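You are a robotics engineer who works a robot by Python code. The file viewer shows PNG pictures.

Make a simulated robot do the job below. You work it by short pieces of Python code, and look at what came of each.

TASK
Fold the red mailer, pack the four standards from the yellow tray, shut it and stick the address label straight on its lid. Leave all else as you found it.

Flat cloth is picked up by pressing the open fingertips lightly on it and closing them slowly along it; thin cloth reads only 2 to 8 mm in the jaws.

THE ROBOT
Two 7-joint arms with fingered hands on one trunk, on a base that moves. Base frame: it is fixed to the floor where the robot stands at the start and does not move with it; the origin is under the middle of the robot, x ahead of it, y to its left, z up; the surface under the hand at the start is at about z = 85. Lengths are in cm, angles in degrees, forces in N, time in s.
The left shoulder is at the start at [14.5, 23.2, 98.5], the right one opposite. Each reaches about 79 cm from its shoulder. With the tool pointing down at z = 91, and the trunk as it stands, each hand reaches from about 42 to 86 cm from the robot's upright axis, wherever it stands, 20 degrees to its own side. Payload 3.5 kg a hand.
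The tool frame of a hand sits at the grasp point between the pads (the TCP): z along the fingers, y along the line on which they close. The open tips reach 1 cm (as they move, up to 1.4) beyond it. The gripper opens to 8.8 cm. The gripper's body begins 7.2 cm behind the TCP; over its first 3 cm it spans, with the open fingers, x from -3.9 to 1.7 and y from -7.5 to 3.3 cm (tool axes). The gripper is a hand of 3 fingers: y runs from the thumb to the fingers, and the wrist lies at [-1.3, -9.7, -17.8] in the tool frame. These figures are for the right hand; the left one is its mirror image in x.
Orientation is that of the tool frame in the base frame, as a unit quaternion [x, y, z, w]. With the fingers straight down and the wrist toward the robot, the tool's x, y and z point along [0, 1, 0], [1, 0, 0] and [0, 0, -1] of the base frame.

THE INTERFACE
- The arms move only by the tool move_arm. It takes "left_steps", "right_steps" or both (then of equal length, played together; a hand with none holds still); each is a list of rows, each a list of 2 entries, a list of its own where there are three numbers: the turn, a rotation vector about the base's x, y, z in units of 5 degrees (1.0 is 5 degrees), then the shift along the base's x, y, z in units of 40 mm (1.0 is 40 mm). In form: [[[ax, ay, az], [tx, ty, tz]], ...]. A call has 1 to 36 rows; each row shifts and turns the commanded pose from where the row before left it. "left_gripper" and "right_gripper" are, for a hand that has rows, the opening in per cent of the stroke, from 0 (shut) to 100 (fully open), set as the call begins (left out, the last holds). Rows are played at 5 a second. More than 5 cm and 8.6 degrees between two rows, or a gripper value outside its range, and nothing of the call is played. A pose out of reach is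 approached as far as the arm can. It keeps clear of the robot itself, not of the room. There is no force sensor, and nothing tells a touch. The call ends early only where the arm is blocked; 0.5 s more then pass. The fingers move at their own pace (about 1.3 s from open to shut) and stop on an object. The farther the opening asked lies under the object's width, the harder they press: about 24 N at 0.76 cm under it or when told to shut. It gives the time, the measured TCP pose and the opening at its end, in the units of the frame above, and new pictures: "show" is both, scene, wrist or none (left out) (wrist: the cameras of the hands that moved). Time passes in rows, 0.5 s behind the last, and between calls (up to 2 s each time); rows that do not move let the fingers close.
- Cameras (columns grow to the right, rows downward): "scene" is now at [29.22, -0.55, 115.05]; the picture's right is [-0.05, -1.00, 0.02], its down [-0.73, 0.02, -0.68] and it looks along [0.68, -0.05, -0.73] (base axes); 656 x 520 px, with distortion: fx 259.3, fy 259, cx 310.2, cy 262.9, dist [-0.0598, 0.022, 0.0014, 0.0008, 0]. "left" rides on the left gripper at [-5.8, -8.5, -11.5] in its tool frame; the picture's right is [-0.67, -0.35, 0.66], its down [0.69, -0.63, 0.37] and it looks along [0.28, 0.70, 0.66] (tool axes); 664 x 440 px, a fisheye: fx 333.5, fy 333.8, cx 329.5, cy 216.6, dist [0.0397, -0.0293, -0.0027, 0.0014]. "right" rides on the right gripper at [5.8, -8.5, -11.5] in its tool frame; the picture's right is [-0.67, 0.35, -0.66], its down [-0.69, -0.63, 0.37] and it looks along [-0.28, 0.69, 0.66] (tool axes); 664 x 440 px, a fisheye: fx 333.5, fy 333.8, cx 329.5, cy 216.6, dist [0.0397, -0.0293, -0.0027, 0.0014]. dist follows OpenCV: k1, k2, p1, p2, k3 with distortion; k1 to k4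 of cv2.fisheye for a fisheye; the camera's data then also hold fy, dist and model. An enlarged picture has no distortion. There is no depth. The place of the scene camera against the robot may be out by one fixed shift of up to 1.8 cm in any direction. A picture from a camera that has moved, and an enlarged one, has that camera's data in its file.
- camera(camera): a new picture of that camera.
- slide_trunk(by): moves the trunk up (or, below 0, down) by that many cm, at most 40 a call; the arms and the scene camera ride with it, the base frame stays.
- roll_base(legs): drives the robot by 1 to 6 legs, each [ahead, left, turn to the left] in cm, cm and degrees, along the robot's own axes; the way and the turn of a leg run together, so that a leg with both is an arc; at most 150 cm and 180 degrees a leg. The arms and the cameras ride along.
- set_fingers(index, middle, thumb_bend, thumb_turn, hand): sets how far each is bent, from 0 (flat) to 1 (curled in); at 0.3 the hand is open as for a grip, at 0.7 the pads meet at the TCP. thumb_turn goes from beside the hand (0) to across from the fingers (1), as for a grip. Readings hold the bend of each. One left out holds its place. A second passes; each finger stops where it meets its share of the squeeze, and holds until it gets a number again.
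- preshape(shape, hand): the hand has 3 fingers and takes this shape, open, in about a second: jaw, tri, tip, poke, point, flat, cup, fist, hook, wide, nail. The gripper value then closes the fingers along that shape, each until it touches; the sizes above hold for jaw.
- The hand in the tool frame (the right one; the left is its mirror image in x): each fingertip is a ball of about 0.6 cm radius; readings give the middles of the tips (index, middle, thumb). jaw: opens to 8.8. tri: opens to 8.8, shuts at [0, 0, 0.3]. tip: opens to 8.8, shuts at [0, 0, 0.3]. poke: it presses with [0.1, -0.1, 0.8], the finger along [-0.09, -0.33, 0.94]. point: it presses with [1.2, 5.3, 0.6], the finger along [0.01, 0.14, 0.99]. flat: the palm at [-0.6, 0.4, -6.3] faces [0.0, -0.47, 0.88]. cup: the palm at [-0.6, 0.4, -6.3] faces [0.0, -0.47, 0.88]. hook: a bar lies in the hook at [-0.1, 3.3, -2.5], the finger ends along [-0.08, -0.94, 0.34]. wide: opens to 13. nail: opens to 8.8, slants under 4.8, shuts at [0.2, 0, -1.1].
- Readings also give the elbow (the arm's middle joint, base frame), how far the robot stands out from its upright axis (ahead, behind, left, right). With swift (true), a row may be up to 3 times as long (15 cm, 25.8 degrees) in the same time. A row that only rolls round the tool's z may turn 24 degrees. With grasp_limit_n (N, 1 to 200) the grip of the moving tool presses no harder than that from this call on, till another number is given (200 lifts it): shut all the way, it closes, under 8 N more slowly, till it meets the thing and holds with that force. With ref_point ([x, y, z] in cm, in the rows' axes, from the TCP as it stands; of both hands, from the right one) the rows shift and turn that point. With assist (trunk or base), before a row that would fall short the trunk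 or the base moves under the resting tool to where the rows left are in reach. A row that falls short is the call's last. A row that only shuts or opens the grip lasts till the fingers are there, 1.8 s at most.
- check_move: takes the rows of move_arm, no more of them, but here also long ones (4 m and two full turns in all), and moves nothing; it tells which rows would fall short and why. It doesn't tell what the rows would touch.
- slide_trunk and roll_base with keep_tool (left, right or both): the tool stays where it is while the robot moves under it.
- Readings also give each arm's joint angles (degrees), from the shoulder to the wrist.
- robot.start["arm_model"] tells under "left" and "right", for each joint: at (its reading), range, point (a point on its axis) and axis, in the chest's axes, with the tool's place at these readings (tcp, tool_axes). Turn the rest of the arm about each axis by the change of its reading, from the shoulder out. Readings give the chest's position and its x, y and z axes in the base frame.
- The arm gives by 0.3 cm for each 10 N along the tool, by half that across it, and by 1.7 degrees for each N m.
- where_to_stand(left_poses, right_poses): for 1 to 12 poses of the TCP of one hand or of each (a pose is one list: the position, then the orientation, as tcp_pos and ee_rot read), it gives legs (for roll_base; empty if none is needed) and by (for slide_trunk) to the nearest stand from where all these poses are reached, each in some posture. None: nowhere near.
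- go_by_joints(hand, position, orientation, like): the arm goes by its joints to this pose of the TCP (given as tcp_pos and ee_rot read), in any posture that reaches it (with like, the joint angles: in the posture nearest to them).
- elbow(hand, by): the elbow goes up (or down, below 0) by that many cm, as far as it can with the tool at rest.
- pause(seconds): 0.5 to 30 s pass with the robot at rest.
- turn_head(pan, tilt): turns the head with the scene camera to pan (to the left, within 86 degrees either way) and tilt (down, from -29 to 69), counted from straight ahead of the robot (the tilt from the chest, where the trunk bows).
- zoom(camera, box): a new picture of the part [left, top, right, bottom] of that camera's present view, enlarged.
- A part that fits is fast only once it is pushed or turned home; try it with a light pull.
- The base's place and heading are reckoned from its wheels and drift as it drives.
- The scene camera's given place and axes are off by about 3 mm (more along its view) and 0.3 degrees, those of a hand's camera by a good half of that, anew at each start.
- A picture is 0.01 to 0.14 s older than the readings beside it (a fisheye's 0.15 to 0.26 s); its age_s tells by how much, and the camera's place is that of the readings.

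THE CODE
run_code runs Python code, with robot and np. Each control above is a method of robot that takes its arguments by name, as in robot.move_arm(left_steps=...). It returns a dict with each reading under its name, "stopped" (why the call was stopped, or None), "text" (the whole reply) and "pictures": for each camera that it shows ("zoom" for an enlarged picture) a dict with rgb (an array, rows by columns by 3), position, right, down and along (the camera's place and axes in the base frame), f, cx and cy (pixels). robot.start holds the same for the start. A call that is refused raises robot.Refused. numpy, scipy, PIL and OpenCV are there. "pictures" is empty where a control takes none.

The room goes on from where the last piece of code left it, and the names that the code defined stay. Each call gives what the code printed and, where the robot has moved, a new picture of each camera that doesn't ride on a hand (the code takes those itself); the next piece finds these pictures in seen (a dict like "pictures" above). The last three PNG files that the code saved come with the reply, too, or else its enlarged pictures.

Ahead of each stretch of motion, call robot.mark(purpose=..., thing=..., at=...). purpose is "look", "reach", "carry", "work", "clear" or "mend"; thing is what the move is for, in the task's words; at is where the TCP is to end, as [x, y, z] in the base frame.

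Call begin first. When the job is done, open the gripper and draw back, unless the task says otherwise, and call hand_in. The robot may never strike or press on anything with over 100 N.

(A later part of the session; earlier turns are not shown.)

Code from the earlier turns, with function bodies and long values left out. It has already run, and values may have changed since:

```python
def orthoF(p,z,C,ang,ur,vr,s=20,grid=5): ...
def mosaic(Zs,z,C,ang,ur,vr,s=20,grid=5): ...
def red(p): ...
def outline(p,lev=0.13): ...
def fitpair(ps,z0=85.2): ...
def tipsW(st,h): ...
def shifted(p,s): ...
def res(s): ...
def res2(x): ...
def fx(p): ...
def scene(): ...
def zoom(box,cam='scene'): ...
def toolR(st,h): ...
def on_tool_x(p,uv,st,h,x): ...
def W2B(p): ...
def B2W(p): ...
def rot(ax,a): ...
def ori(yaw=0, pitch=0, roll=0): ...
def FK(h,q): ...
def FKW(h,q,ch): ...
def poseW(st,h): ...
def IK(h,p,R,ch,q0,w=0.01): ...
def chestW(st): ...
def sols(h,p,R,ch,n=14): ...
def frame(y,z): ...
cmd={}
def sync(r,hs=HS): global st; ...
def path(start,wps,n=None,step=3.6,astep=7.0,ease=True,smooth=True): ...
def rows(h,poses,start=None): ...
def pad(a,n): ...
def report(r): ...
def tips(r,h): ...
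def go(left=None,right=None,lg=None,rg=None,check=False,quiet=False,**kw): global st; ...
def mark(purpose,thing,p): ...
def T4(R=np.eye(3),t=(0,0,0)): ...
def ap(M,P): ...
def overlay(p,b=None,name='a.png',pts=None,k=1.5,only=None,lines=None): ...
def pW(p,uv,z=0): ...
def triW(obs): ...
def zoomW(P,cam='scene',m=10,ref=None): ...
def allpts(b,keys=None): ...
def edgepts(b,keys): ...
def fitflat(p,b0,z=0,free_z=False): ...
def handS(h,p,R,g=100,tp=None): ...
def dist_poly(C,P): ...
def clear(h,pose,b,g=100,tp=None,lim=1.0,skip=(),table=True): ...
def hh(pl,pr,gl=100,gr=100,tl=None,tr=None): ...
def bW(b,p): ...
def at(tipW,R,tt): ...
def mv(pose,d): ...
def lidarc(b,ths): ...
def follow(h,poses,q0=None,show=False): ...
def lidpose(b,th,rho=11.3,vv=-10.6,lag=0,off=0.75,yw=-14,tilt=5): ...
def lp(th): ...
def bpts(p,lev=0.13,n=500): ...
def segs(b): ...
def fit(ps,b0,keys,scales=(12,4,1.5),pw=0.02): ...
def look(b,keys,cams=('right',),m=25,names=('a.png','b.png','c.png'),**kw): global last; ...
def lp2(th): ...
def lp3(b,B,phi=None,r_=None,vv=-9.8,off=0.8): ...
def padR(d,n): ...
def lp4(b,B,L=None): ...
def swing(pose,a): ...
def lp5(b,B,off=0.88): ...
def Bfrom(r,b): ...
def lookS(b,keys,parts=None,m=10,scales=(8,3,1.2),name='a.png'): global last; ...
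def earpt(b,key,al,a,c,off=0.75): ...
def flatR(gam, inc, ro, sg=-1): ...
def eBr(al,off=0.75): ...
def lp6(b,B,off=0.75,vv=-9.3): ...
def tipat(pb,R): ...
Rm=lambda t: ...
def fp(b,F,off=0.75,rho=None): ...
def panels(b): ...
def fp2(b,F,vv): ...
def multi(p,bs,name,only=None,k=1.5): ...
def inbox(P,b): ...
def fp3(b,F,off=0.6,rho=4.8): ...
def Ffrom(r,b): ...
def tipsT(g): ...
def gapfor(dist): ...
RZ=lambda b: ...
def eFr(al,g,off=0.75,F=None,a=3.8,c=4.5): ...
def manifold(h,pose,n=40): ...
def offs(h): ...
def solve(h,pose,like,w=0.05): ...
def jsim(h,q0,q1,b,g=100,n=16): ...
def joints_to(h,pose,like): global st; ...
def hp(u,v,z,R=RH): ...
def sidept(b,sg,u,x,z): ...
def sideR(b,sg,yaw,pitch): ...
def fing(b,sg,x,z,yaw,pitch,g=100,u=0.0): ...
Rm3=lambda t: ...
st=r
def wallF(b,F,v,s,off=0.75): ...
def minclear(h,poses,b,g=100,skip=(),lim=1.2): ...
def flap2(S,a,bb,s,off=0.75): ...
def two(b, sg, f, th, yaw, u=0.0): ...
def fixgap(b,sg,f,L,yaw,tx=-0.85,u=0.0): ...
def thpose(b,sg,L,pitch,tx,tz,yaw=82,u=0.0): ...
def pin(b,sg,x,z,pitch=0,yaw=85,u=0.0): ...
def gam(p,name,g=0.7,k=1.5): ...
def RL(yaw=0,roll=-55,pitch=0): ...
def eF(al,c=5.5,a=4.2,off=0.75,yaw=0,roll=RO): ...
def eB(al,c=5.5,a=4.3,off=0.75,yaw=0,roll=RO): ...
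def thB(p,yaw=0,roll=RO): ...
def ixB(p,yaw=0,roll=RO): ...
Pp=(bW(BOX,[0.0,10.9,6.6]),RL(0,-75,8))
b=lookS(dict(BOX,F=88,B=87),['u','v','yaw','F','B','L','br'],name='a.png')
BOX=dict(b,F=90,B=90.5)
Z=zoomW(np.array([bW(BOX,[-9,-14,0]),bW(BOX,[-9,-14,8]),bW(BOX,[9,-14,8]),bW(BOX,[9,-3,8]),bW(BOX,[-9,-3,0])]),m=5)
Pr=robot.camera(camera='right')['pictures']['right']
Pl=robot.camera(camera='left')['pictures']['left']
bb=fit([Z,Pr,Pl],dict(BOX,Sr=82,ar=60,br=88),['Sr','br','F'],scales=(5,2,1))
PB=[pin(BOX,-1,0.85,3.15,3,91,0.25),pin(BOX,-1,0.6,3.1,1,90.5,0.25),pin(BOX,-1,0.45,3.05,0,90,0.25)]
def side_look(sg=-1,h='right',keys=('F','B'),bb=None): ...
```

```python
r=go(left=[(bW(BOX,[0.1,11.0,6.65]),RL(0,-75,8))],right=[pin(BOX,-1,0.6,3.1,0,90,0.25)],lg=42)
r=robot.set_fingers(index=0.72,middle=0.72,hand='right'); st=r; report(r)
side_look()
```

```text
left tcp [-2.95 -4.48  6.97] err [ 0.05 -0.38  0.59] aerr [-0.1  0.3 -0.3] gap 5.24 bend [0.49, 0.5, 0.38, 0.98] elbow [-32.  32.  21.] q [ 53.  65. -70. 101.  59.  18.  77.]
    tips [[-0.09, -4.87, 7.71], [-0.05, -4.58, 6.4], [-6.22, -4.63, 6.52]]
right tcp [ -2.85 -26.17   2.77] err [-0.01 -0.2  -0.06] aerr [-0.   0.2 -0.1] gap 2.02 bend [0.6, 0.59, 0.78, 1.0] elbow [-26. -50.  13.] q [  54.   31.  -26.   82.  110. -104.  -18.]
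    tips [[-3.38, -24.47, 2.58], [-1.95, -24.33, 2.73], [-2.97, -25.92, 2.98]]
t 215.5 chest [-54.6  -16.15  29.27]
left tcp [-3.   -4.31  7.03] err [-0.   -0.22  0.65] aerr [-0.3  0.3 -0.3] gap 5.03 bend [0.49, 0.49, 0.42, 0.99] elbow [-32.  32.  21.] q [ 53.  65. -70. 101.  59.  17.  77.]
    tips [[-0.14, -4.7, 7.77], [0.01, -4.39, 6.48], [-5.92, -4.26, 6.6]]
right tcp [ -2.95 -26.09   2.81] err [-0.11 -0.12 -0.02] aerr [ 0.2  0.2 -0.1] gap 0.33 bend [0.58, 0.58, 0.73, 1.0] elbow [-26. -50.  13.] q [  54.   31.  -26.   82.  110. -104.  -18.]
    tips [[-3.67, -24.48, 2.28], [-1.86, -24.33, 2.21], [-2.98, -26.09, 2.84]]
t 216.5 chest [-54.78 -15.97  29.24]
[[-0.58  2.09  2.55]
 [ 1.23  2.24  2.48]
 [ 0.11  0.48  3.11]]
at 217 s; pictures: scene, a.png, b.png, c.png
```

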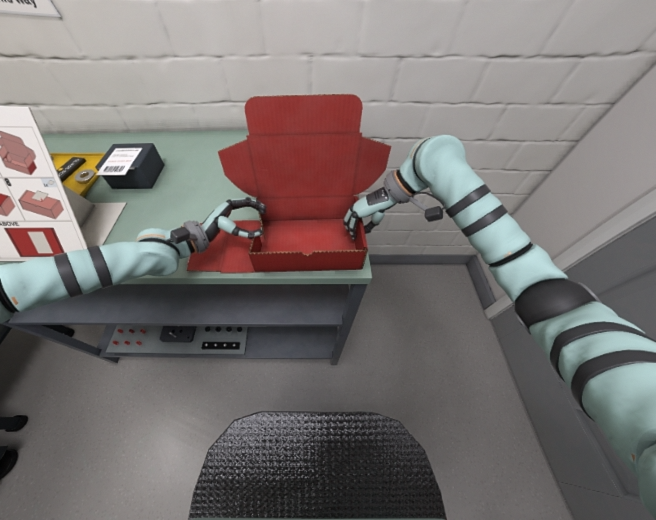

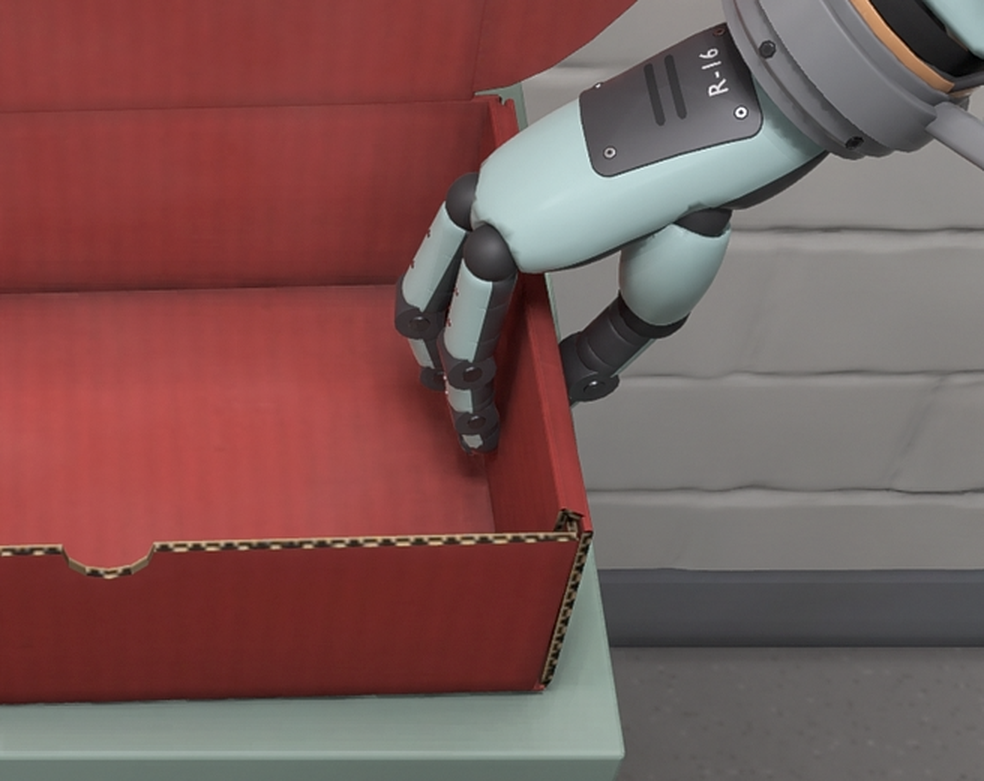

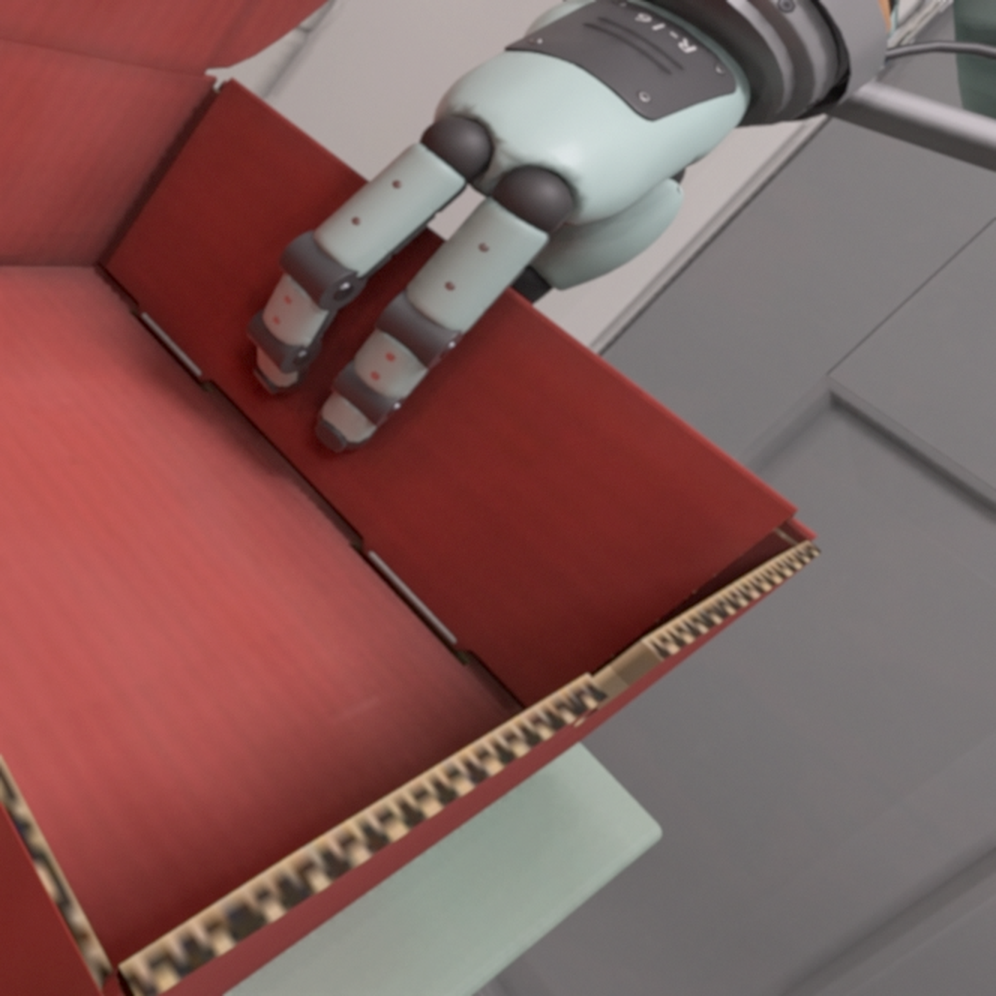

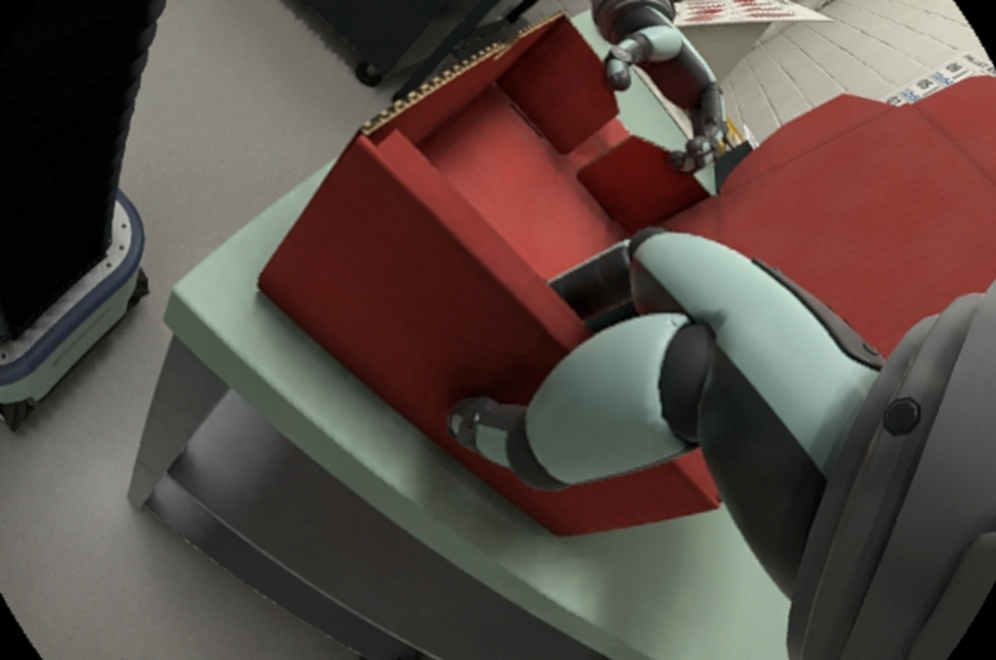

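```python
b=lookS(dict(BOX,v=-14.2,yaw=1.5,Sr=90,ar=85,br=93,F=87,B=87),['u','v','yaw','F','B','L'],name='a.png'); BOX=dict(b)
def tabs(sg,cam,bb=None,names=('b.png','c.png'),us=(3.88,-3.88)):
    bb=bb or BOX
    for uu,nm in zip(us,names):
        Zo=zoomW(np.array([bW(bb,[uu+du,sg*v,z]) for du in (-2.2,2.2) for v in (10,11.3) for z in (0,1.2)]),cam=cam,m=6); gam(Zo,nm,0.6,1.3)
tabs(-1,'left')
```

```text
fit {'u': -3.41, 'v': -14.03, 'yaw': 2.01, 'F': 89.26, 'B': 87.19, 'L': 0.32} med px 0.99
at 217 s; pictures: a.png, b.png, c.png
```

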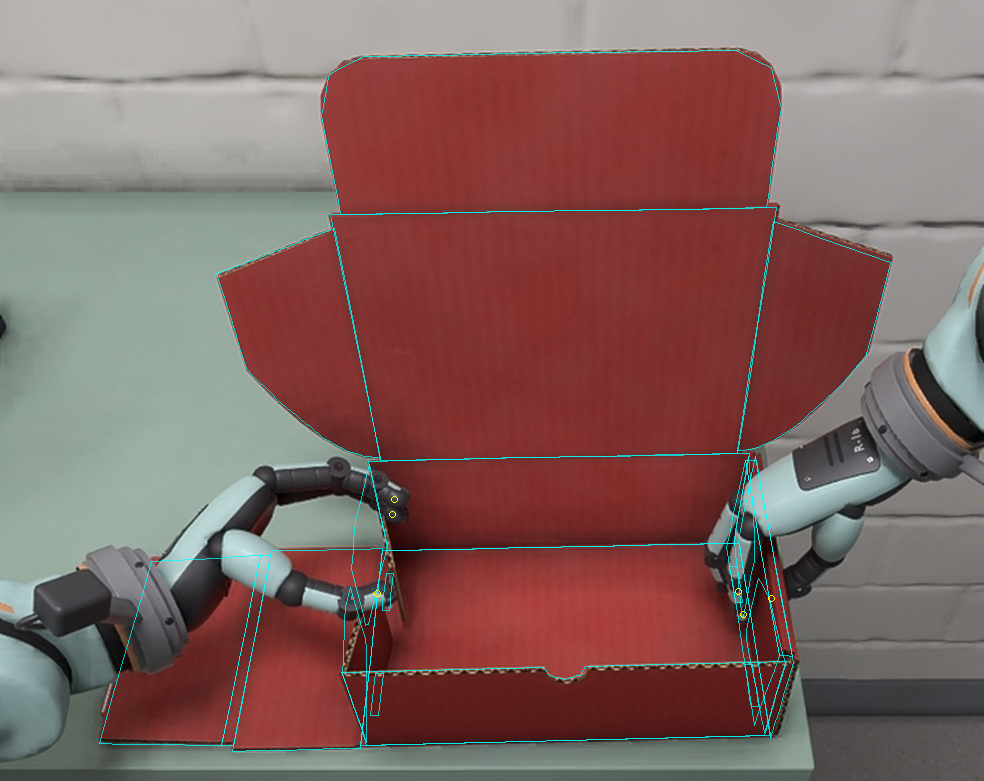

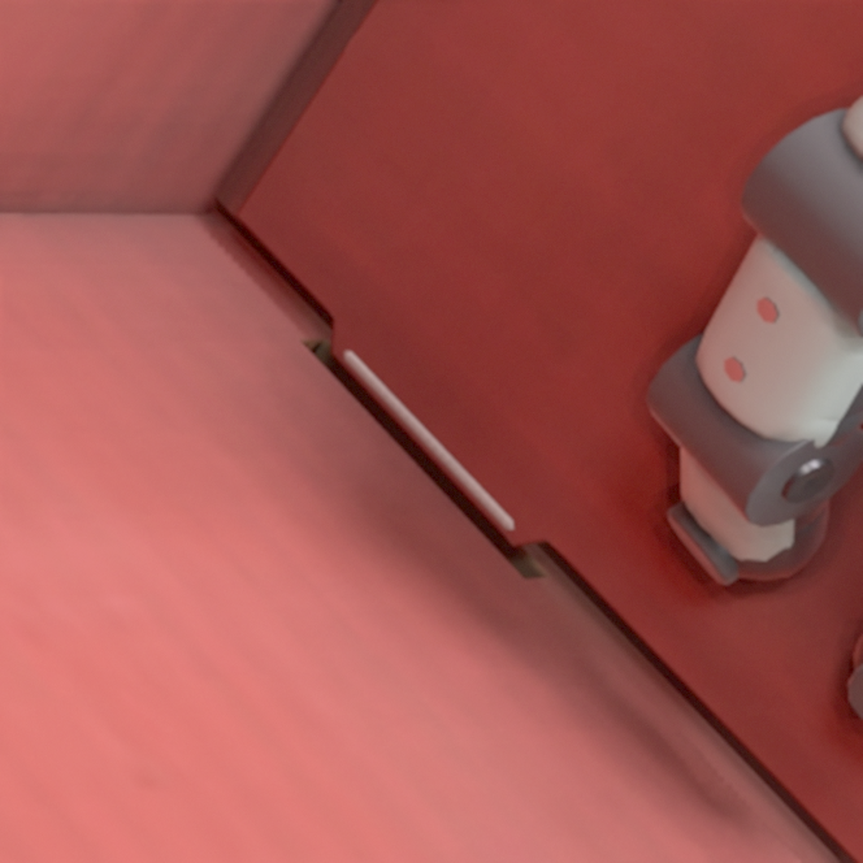

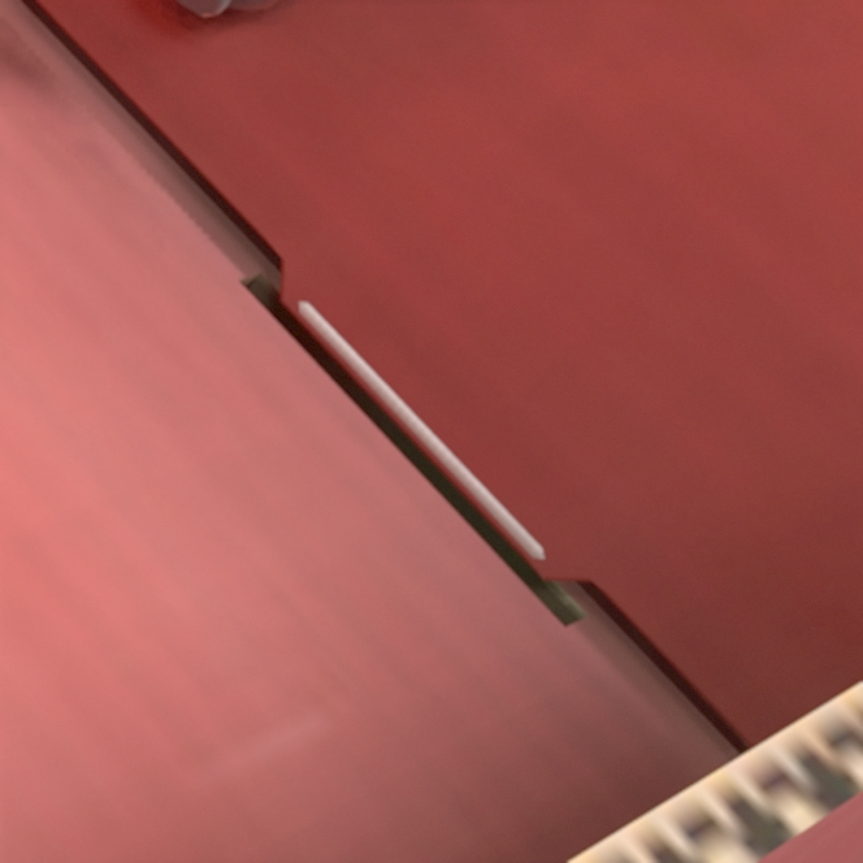

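```python
P=mv(cmd['right'],[0,0,-1.0]); mark('work','right inner wall of the red mailer',P[0])
r=go(right=path(cmd['right'],[P],n=3))
print(r['text'][:120]); print([k for k in r.keys()])
tabs(-1,'left')
```

```text
left tcp [-3.13 -4.39  6.98] err [-0.13 -0.3   0.6 ] aerr [-0.2  0.2 -0.2] gap 4.85 bend [0.49, 0.49, 0.45, 1.0] elbow [-32.  31.  21.] q [ 53.  65. -70. 101.  58.  18.  77.]
    tips [[-0.27, -4.78, 7.72], [-0.12, -4.46, 6.44], [-6.02, -4.48, 6.56]]
right tcp [ -2.91 -26.16   2.29] err [-0.07 -0.18  0.46] aerr [ 0.4 -0.4 -0. ] gap 0.31 bend [0.58, 0.58, 0.74, 1.0] elbow [-26. -50.  13.] q [  54.   31.  -26.   81.  110. -104.  -19.]
    tips [[-3.63, -24.54, 1.76], [-1.83, -24.55, 1.77], [-2.94, -26.16, 2.32]]
t 217.6 chest [-54.87 -15.94  29.21]
t: 217.6
left_tcp_pos: [45.03, -7.29, 92.58]
left_ee_rot: [0.682, 0.401, -0.478, 0.381]
left_finger_gap: 4.85
left_shape
['stopped', 'text', 't', 'left_tcp_pos', 'left_ee_rot', 'left_finger_gap', 'left_shape', 'left_bend', 'left_fingertips', 'left_joint angles', 'left_elbow', 'right_tcp_pos', 'right_ee_rot', 'right_finger_gap', 'right_shape', 'right_bend', 'right_fingertips', 'right_joint angles', 'right_elbow', "right joints allow a turn about the tool's z of", 'trunk travel left (down, up)', 'robot x, y, heading', 'stands out', 'chest position', 'chest axes', 'head pan, tilt', 'pictures']
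at 218 s; pictures: scene, b.png, c.png
```

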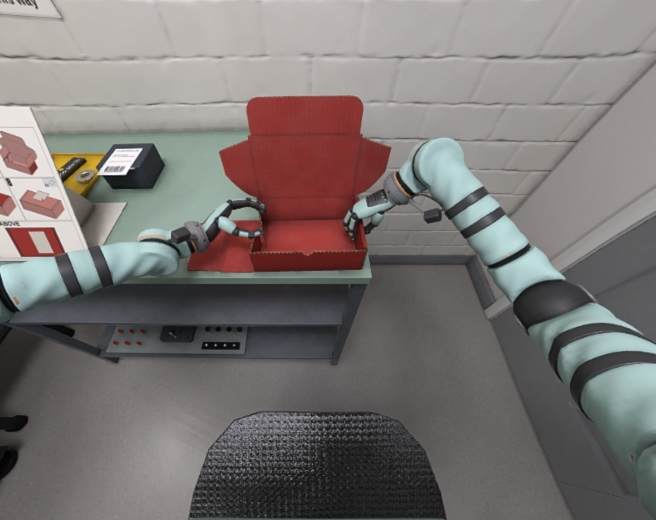

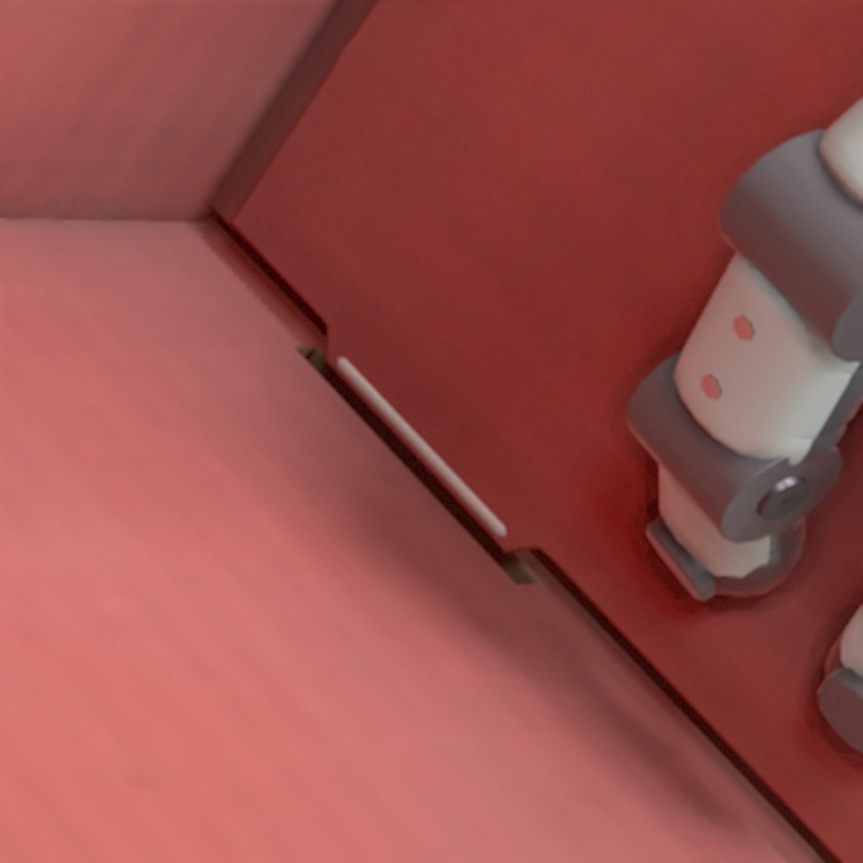

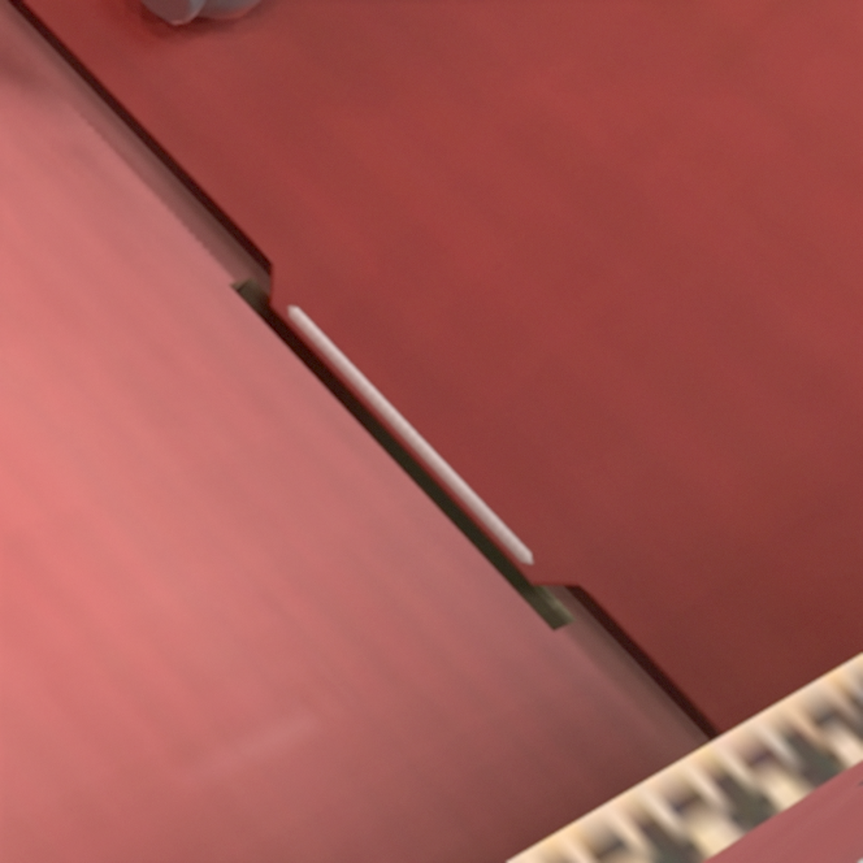

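```python
Z=zoomW(np.array([bW(BOX,[-7.5,-12.5,5.5]),bW(BOX,[-7.5,-10,8.5]),bW(BOX,[-5,-10,8])]),m=12); gam(Z,'a.png',0.8)
Z2=zoomW(np.array([bW(BOX,[-8,-12.2,6.0]),bW(BOX,[-8,-10,8.2]),bW(BOX,[-5,-10,8]),bW(BOX,[-5,-12,7])]),cam='right',m=12); overlay(Z2,dict(BOX,ar=60,br=120),'b.png',only=['ar','br','Sr','F'])
Z3=zoomW(np.array([bW(BOX,[-8,-12.2,6.0]),bW(BOX,[-8,-10,8.2]),bW(BOX,[-5,-10,8]),bW(BOX,[-5,-12,7])]),cam='left',m=12); overlay(Z3,dict(BOX,ar=60,br=120),'c.png',only=['ar','br','Sr','F'])
```

```text
at 218 s; pictures: a.png, b.png, c.png
```

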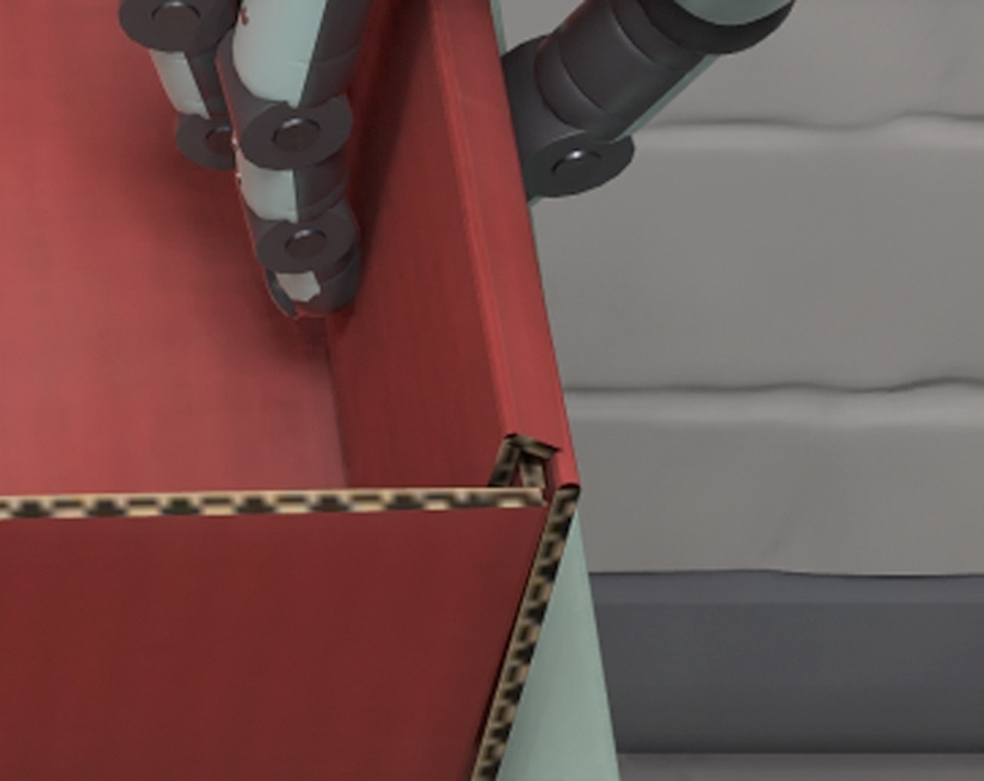

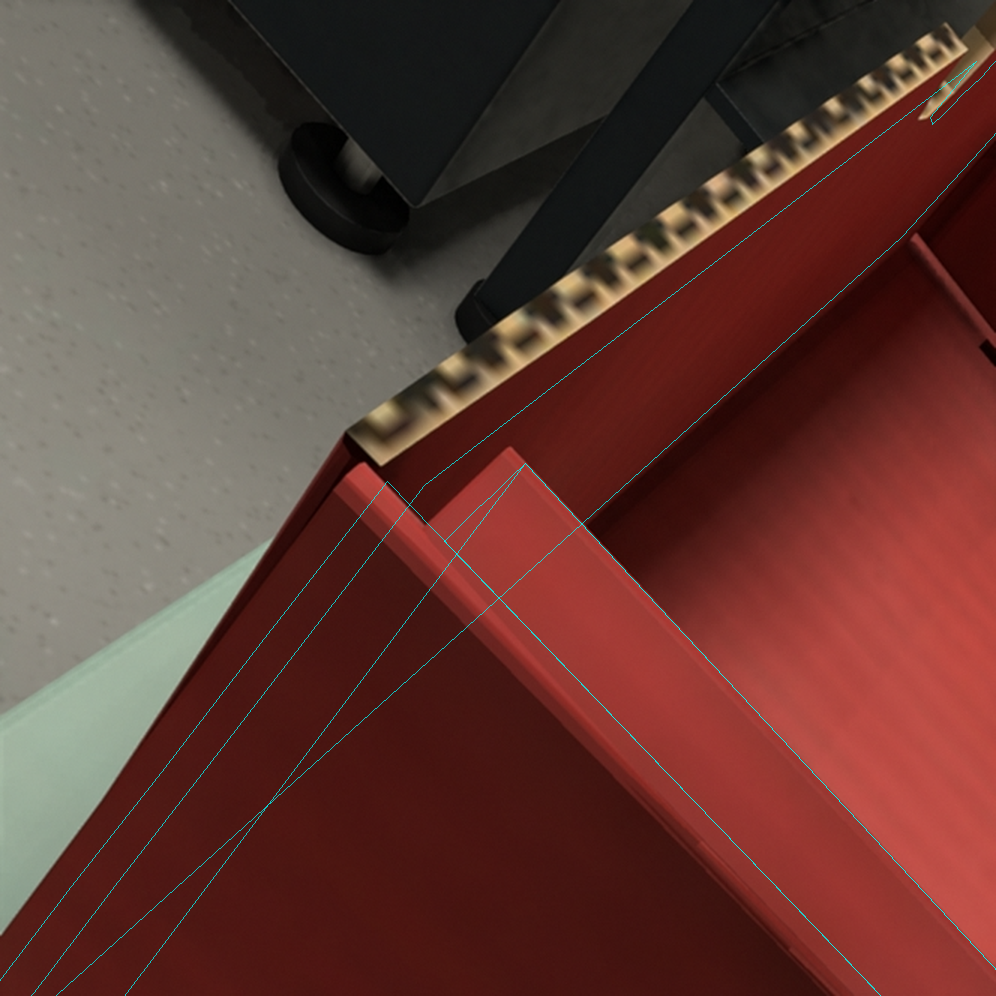

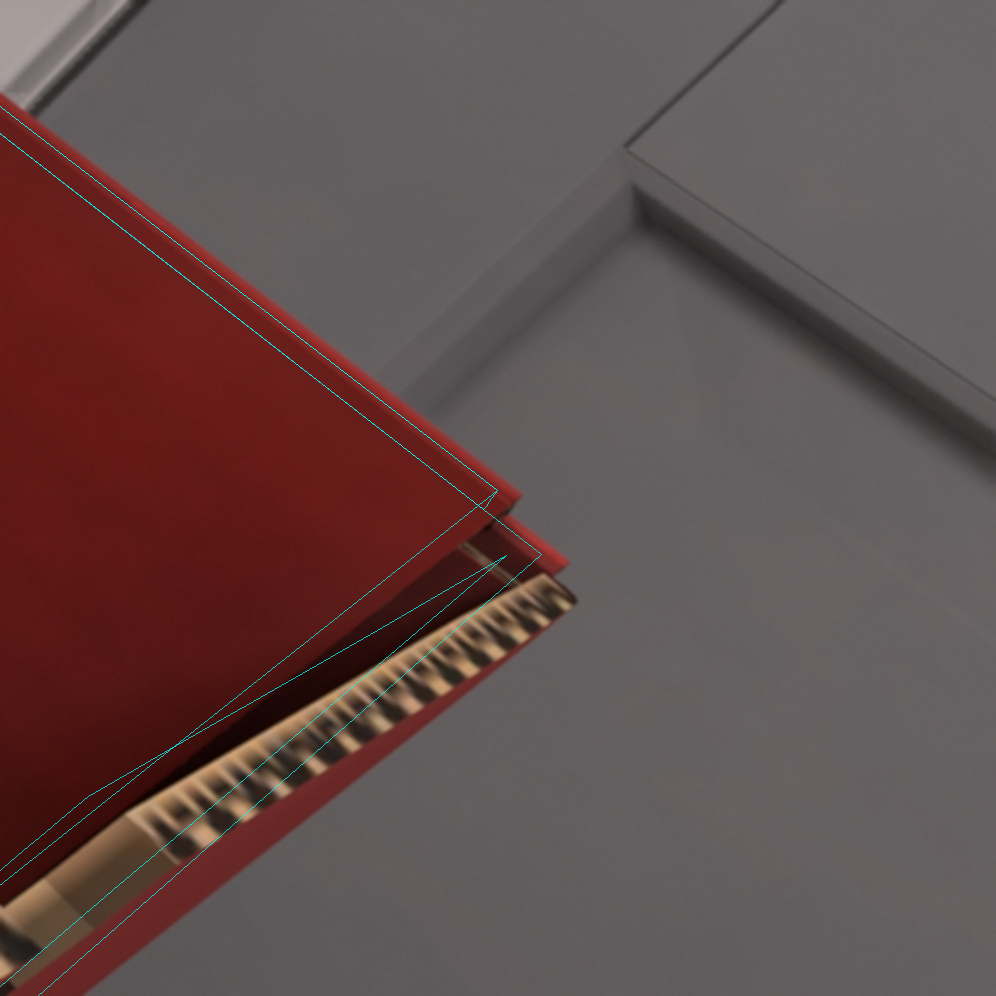

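```python
P=mv(cmd['right'],[0,0.1,-1.6]); mark('work','top of the right inner wall',P[0])
r=go(right=path(cmd['right'],[P],n=4)+[P])
print(inbox(tips(st,'right'),BOX))
tabs(-1,'left')
Zo=zoomW(np.array([bW(BOX,[u,-v,z]) for u in (-3,3) for v in (8,12) for z in (0,10)]),cam='left',m=5); gam(Zo,'a.png',0.75)
```

```text
left tcp [-3.09 -4.36  6.91] err [-0.09 -0.27  0.53] aerr [-0.  -0.4 -0.4] gap 4.38 bend [0.49, 0.49, 0.5, 1.0] elbow [-32.  31.  21.] q [ 53.  64. -70. 100.  58.  18.  76.]
    tips [[-0.23, -4.76, 7.68], [-0.07, -4.43, 6.4], [-5.7, -4.49, 6.25]]
right tcp [ -2.77 -26.17   1.3 ] err [ 0.07 -0.3   1.07] aerr [ 0.5 -0.4 -0.1] gap 0.31 bend [0.58, 0.58, 0.74, 1.0] elbow [-26. -50.  12.] q [  53.   30.  -26.   80.  108. -102.  -21.]
    tips [[-3.48, -24.55, 0.77], [-1.74, -24.46, 0.69], [-2.8, -26.17, 1.33]]
t 219.1 chest [-54.94 -16.05  29.25]
[[ -0.44 -10.51   1.04]
 [  1.3  -10.48   0.96]
 [  0.18 -12.15   1.6 ]]
at 219 s; pictures: scene, b.png, c.png, a.png
```

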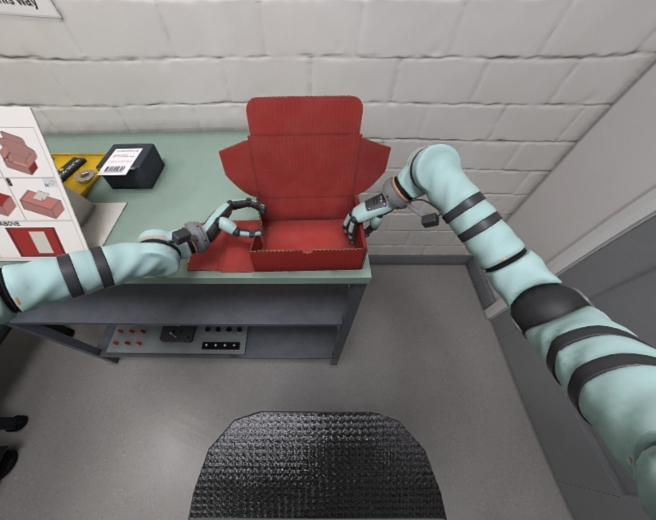

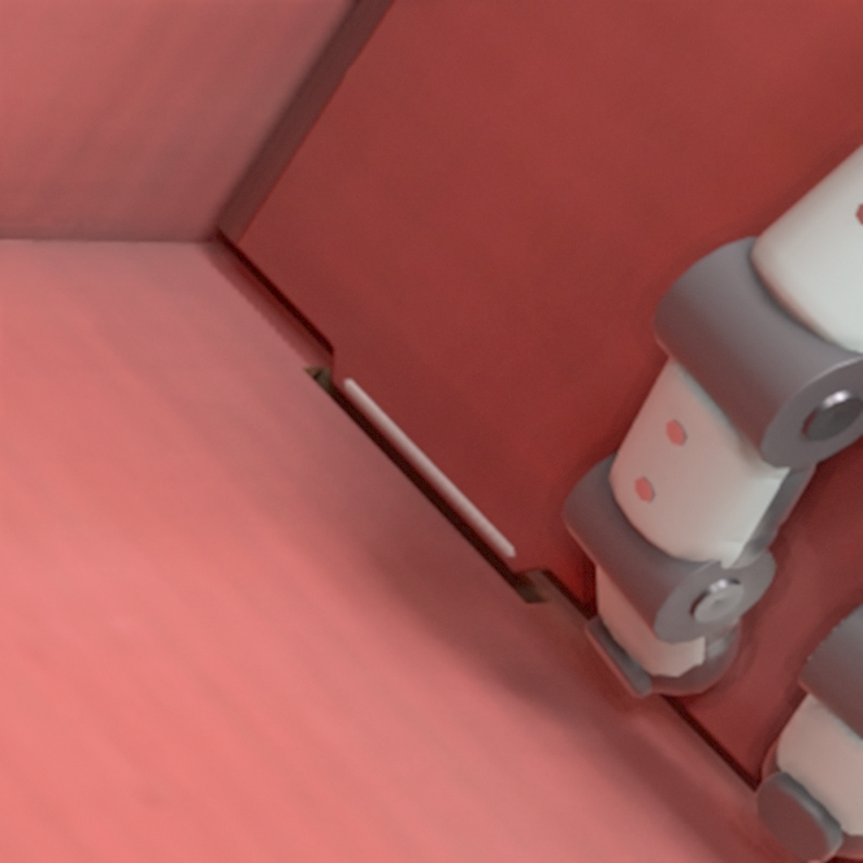

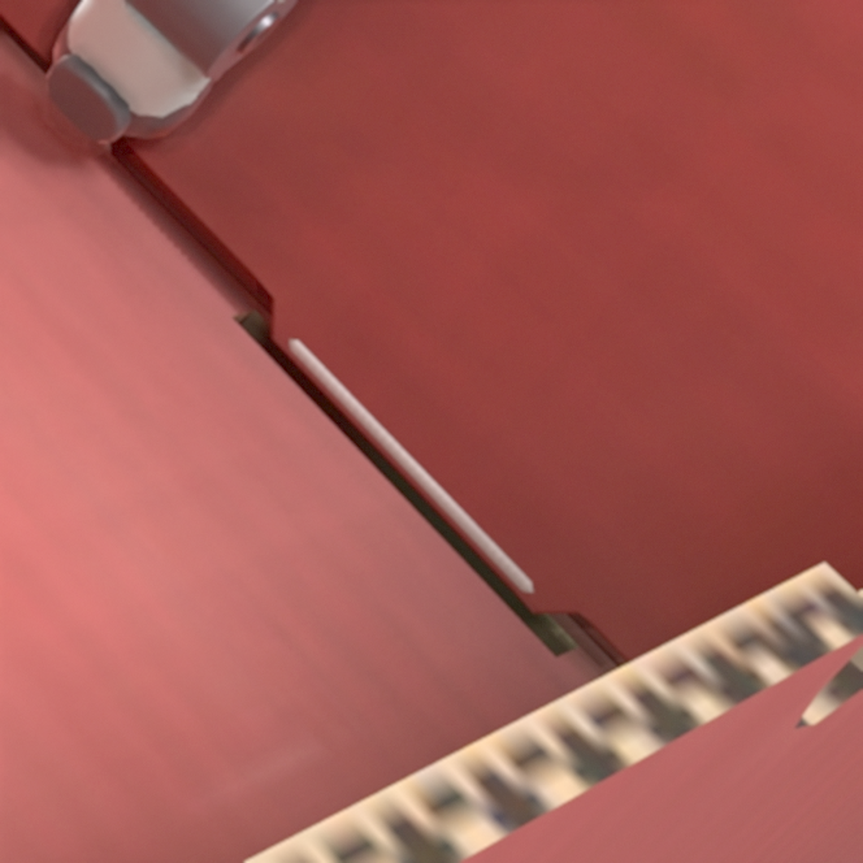

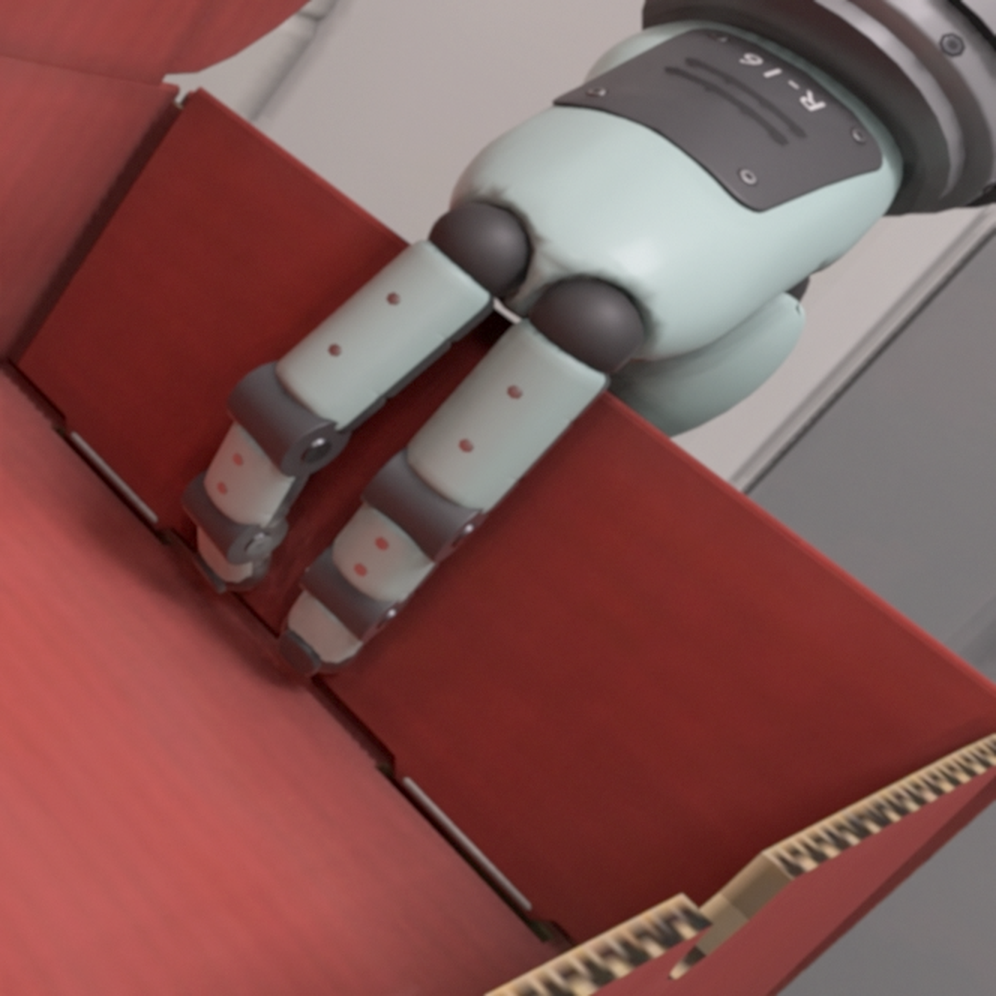

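```python
Z=zoomW(np.array([bW(BOX,[-7.5,-12.5,5.5]),bW(BOX,[-7.5,-10,8.5]),bW(BOX,[-5,-10,8])]),m=12); gam(Z,'a.png',0.8)
Z2=zoomW(np.array([bW(BOX,[-8,-12.2,6.0]),bW(BOX,[-8,-10,8.2]),bW(BOX,[-5,-10,8]),bW(BOX,[-5,-12,7])]),cam='right',m=12); overlay(Z2,dict(BOX,ar=60,br=120),'b.png',only=['ar','br','Sr','F'])
gam(robot.camera(camera='right')['pictures']['right'],'c.png',0.8)
```

```text
at 219 s; pictures: a.png, b.png, c.png
```

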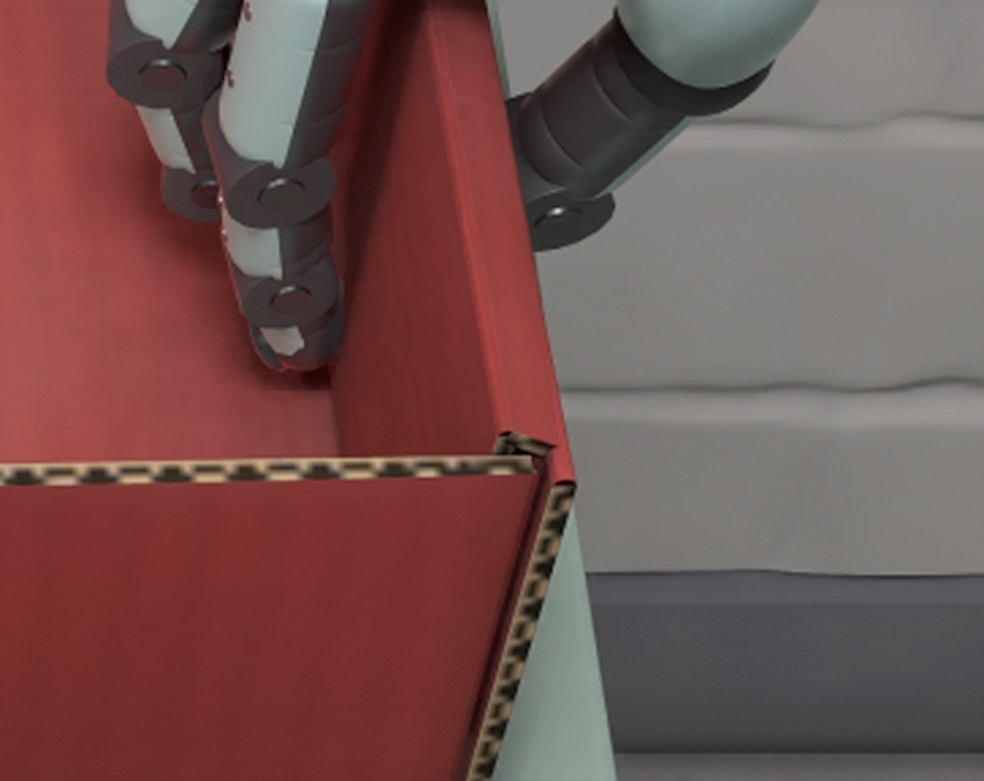

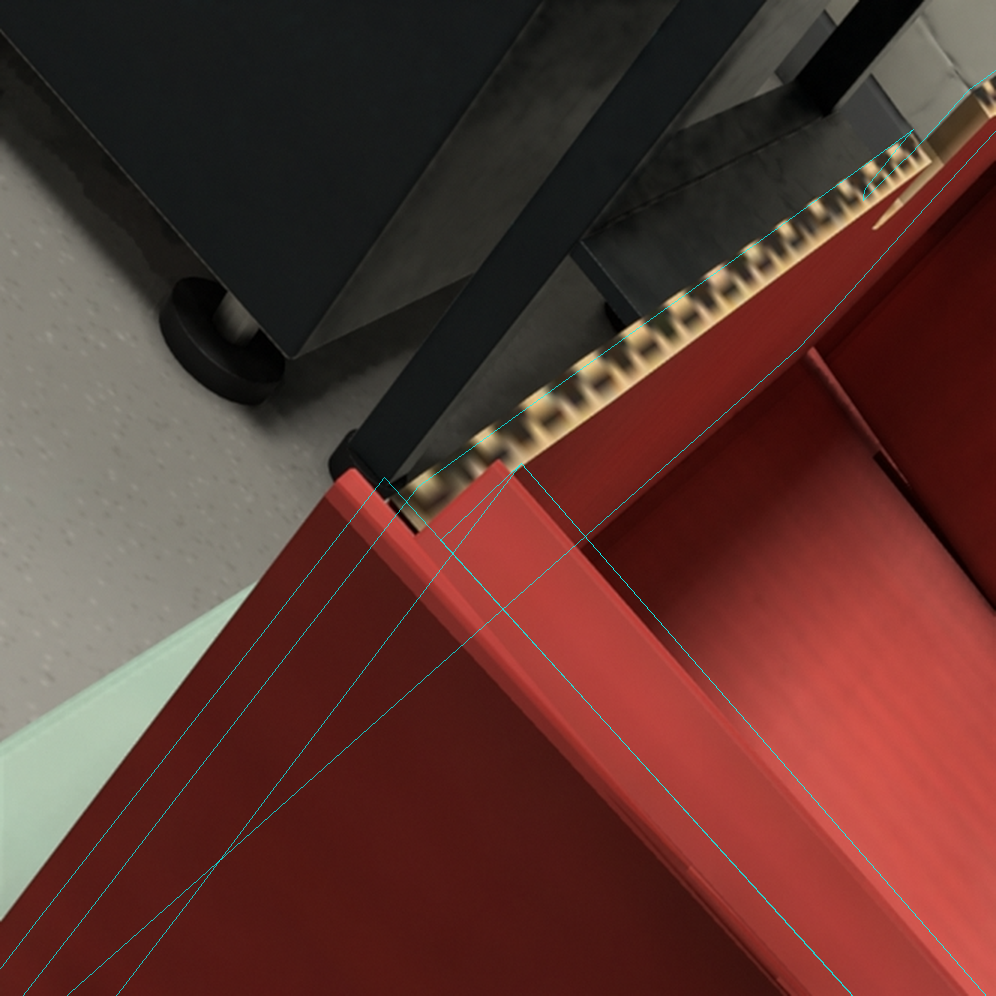

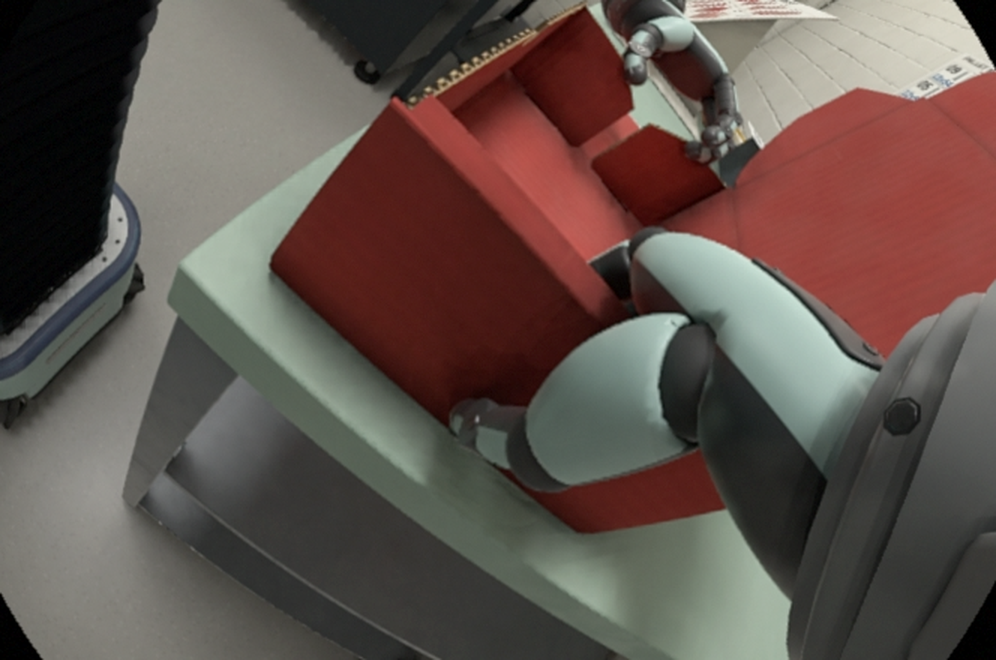

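```python
r=robot.set_fingers(index=0.555,middle=0.555,hand='right'); st=r; report(r)
print(inbox(tips(st,'right'),BOX))
tabs(-1,'left')
Z=zoomW(np.array([bW(BOX,[-7.5,-12.5,5.5]),bW(BOX,[-7.5,-10,8.5]),bW(BOX,[-5,-10,8])]),m=12); gam(Z,'a.png',0.8)
```

```text
left tcp [-3.06 -4.3   6.86] err [-0.06 -0.21  0.48] aerr [-0.1 -0.5 -0.3] gap 4.52 bend [0.49, 0.5, 0.5, 1.0] elbow [-32.  31.  21.] q [ 52.  64. -70. 101.  58.  18.  76.]
    tips [[-0.2, -4.7, 7.63], [-0.12, -4.33, 6.42], [-6.07, -4.47, 6.37]]
right tcp [ -2.94 -25.92   0.96] err [-0.1  -0.04  0.73] aerr [ 0.3 -0.3 -0.1] gap 1.02 bend [0.53, 0.56, 0.73, 1.0] elbow [-26. -50.  12.] q [  52.   30.  -26.   80.  108. -102.  -21.]
    tips [[-3.73, -23.97, 0.35], [-1.92, -24.01, 0.52], [-2.98, -26.25, 0.89]]
t 220.4 chest [-54.86 -15.95  29.23]
[[ -0.67  -9.92   0.62]
 [  1.14 -10.03   0.79]
 [  0.   -12.23   1.16]]
at 220 s; pictures: scene, b.png, c.png, a.png
```

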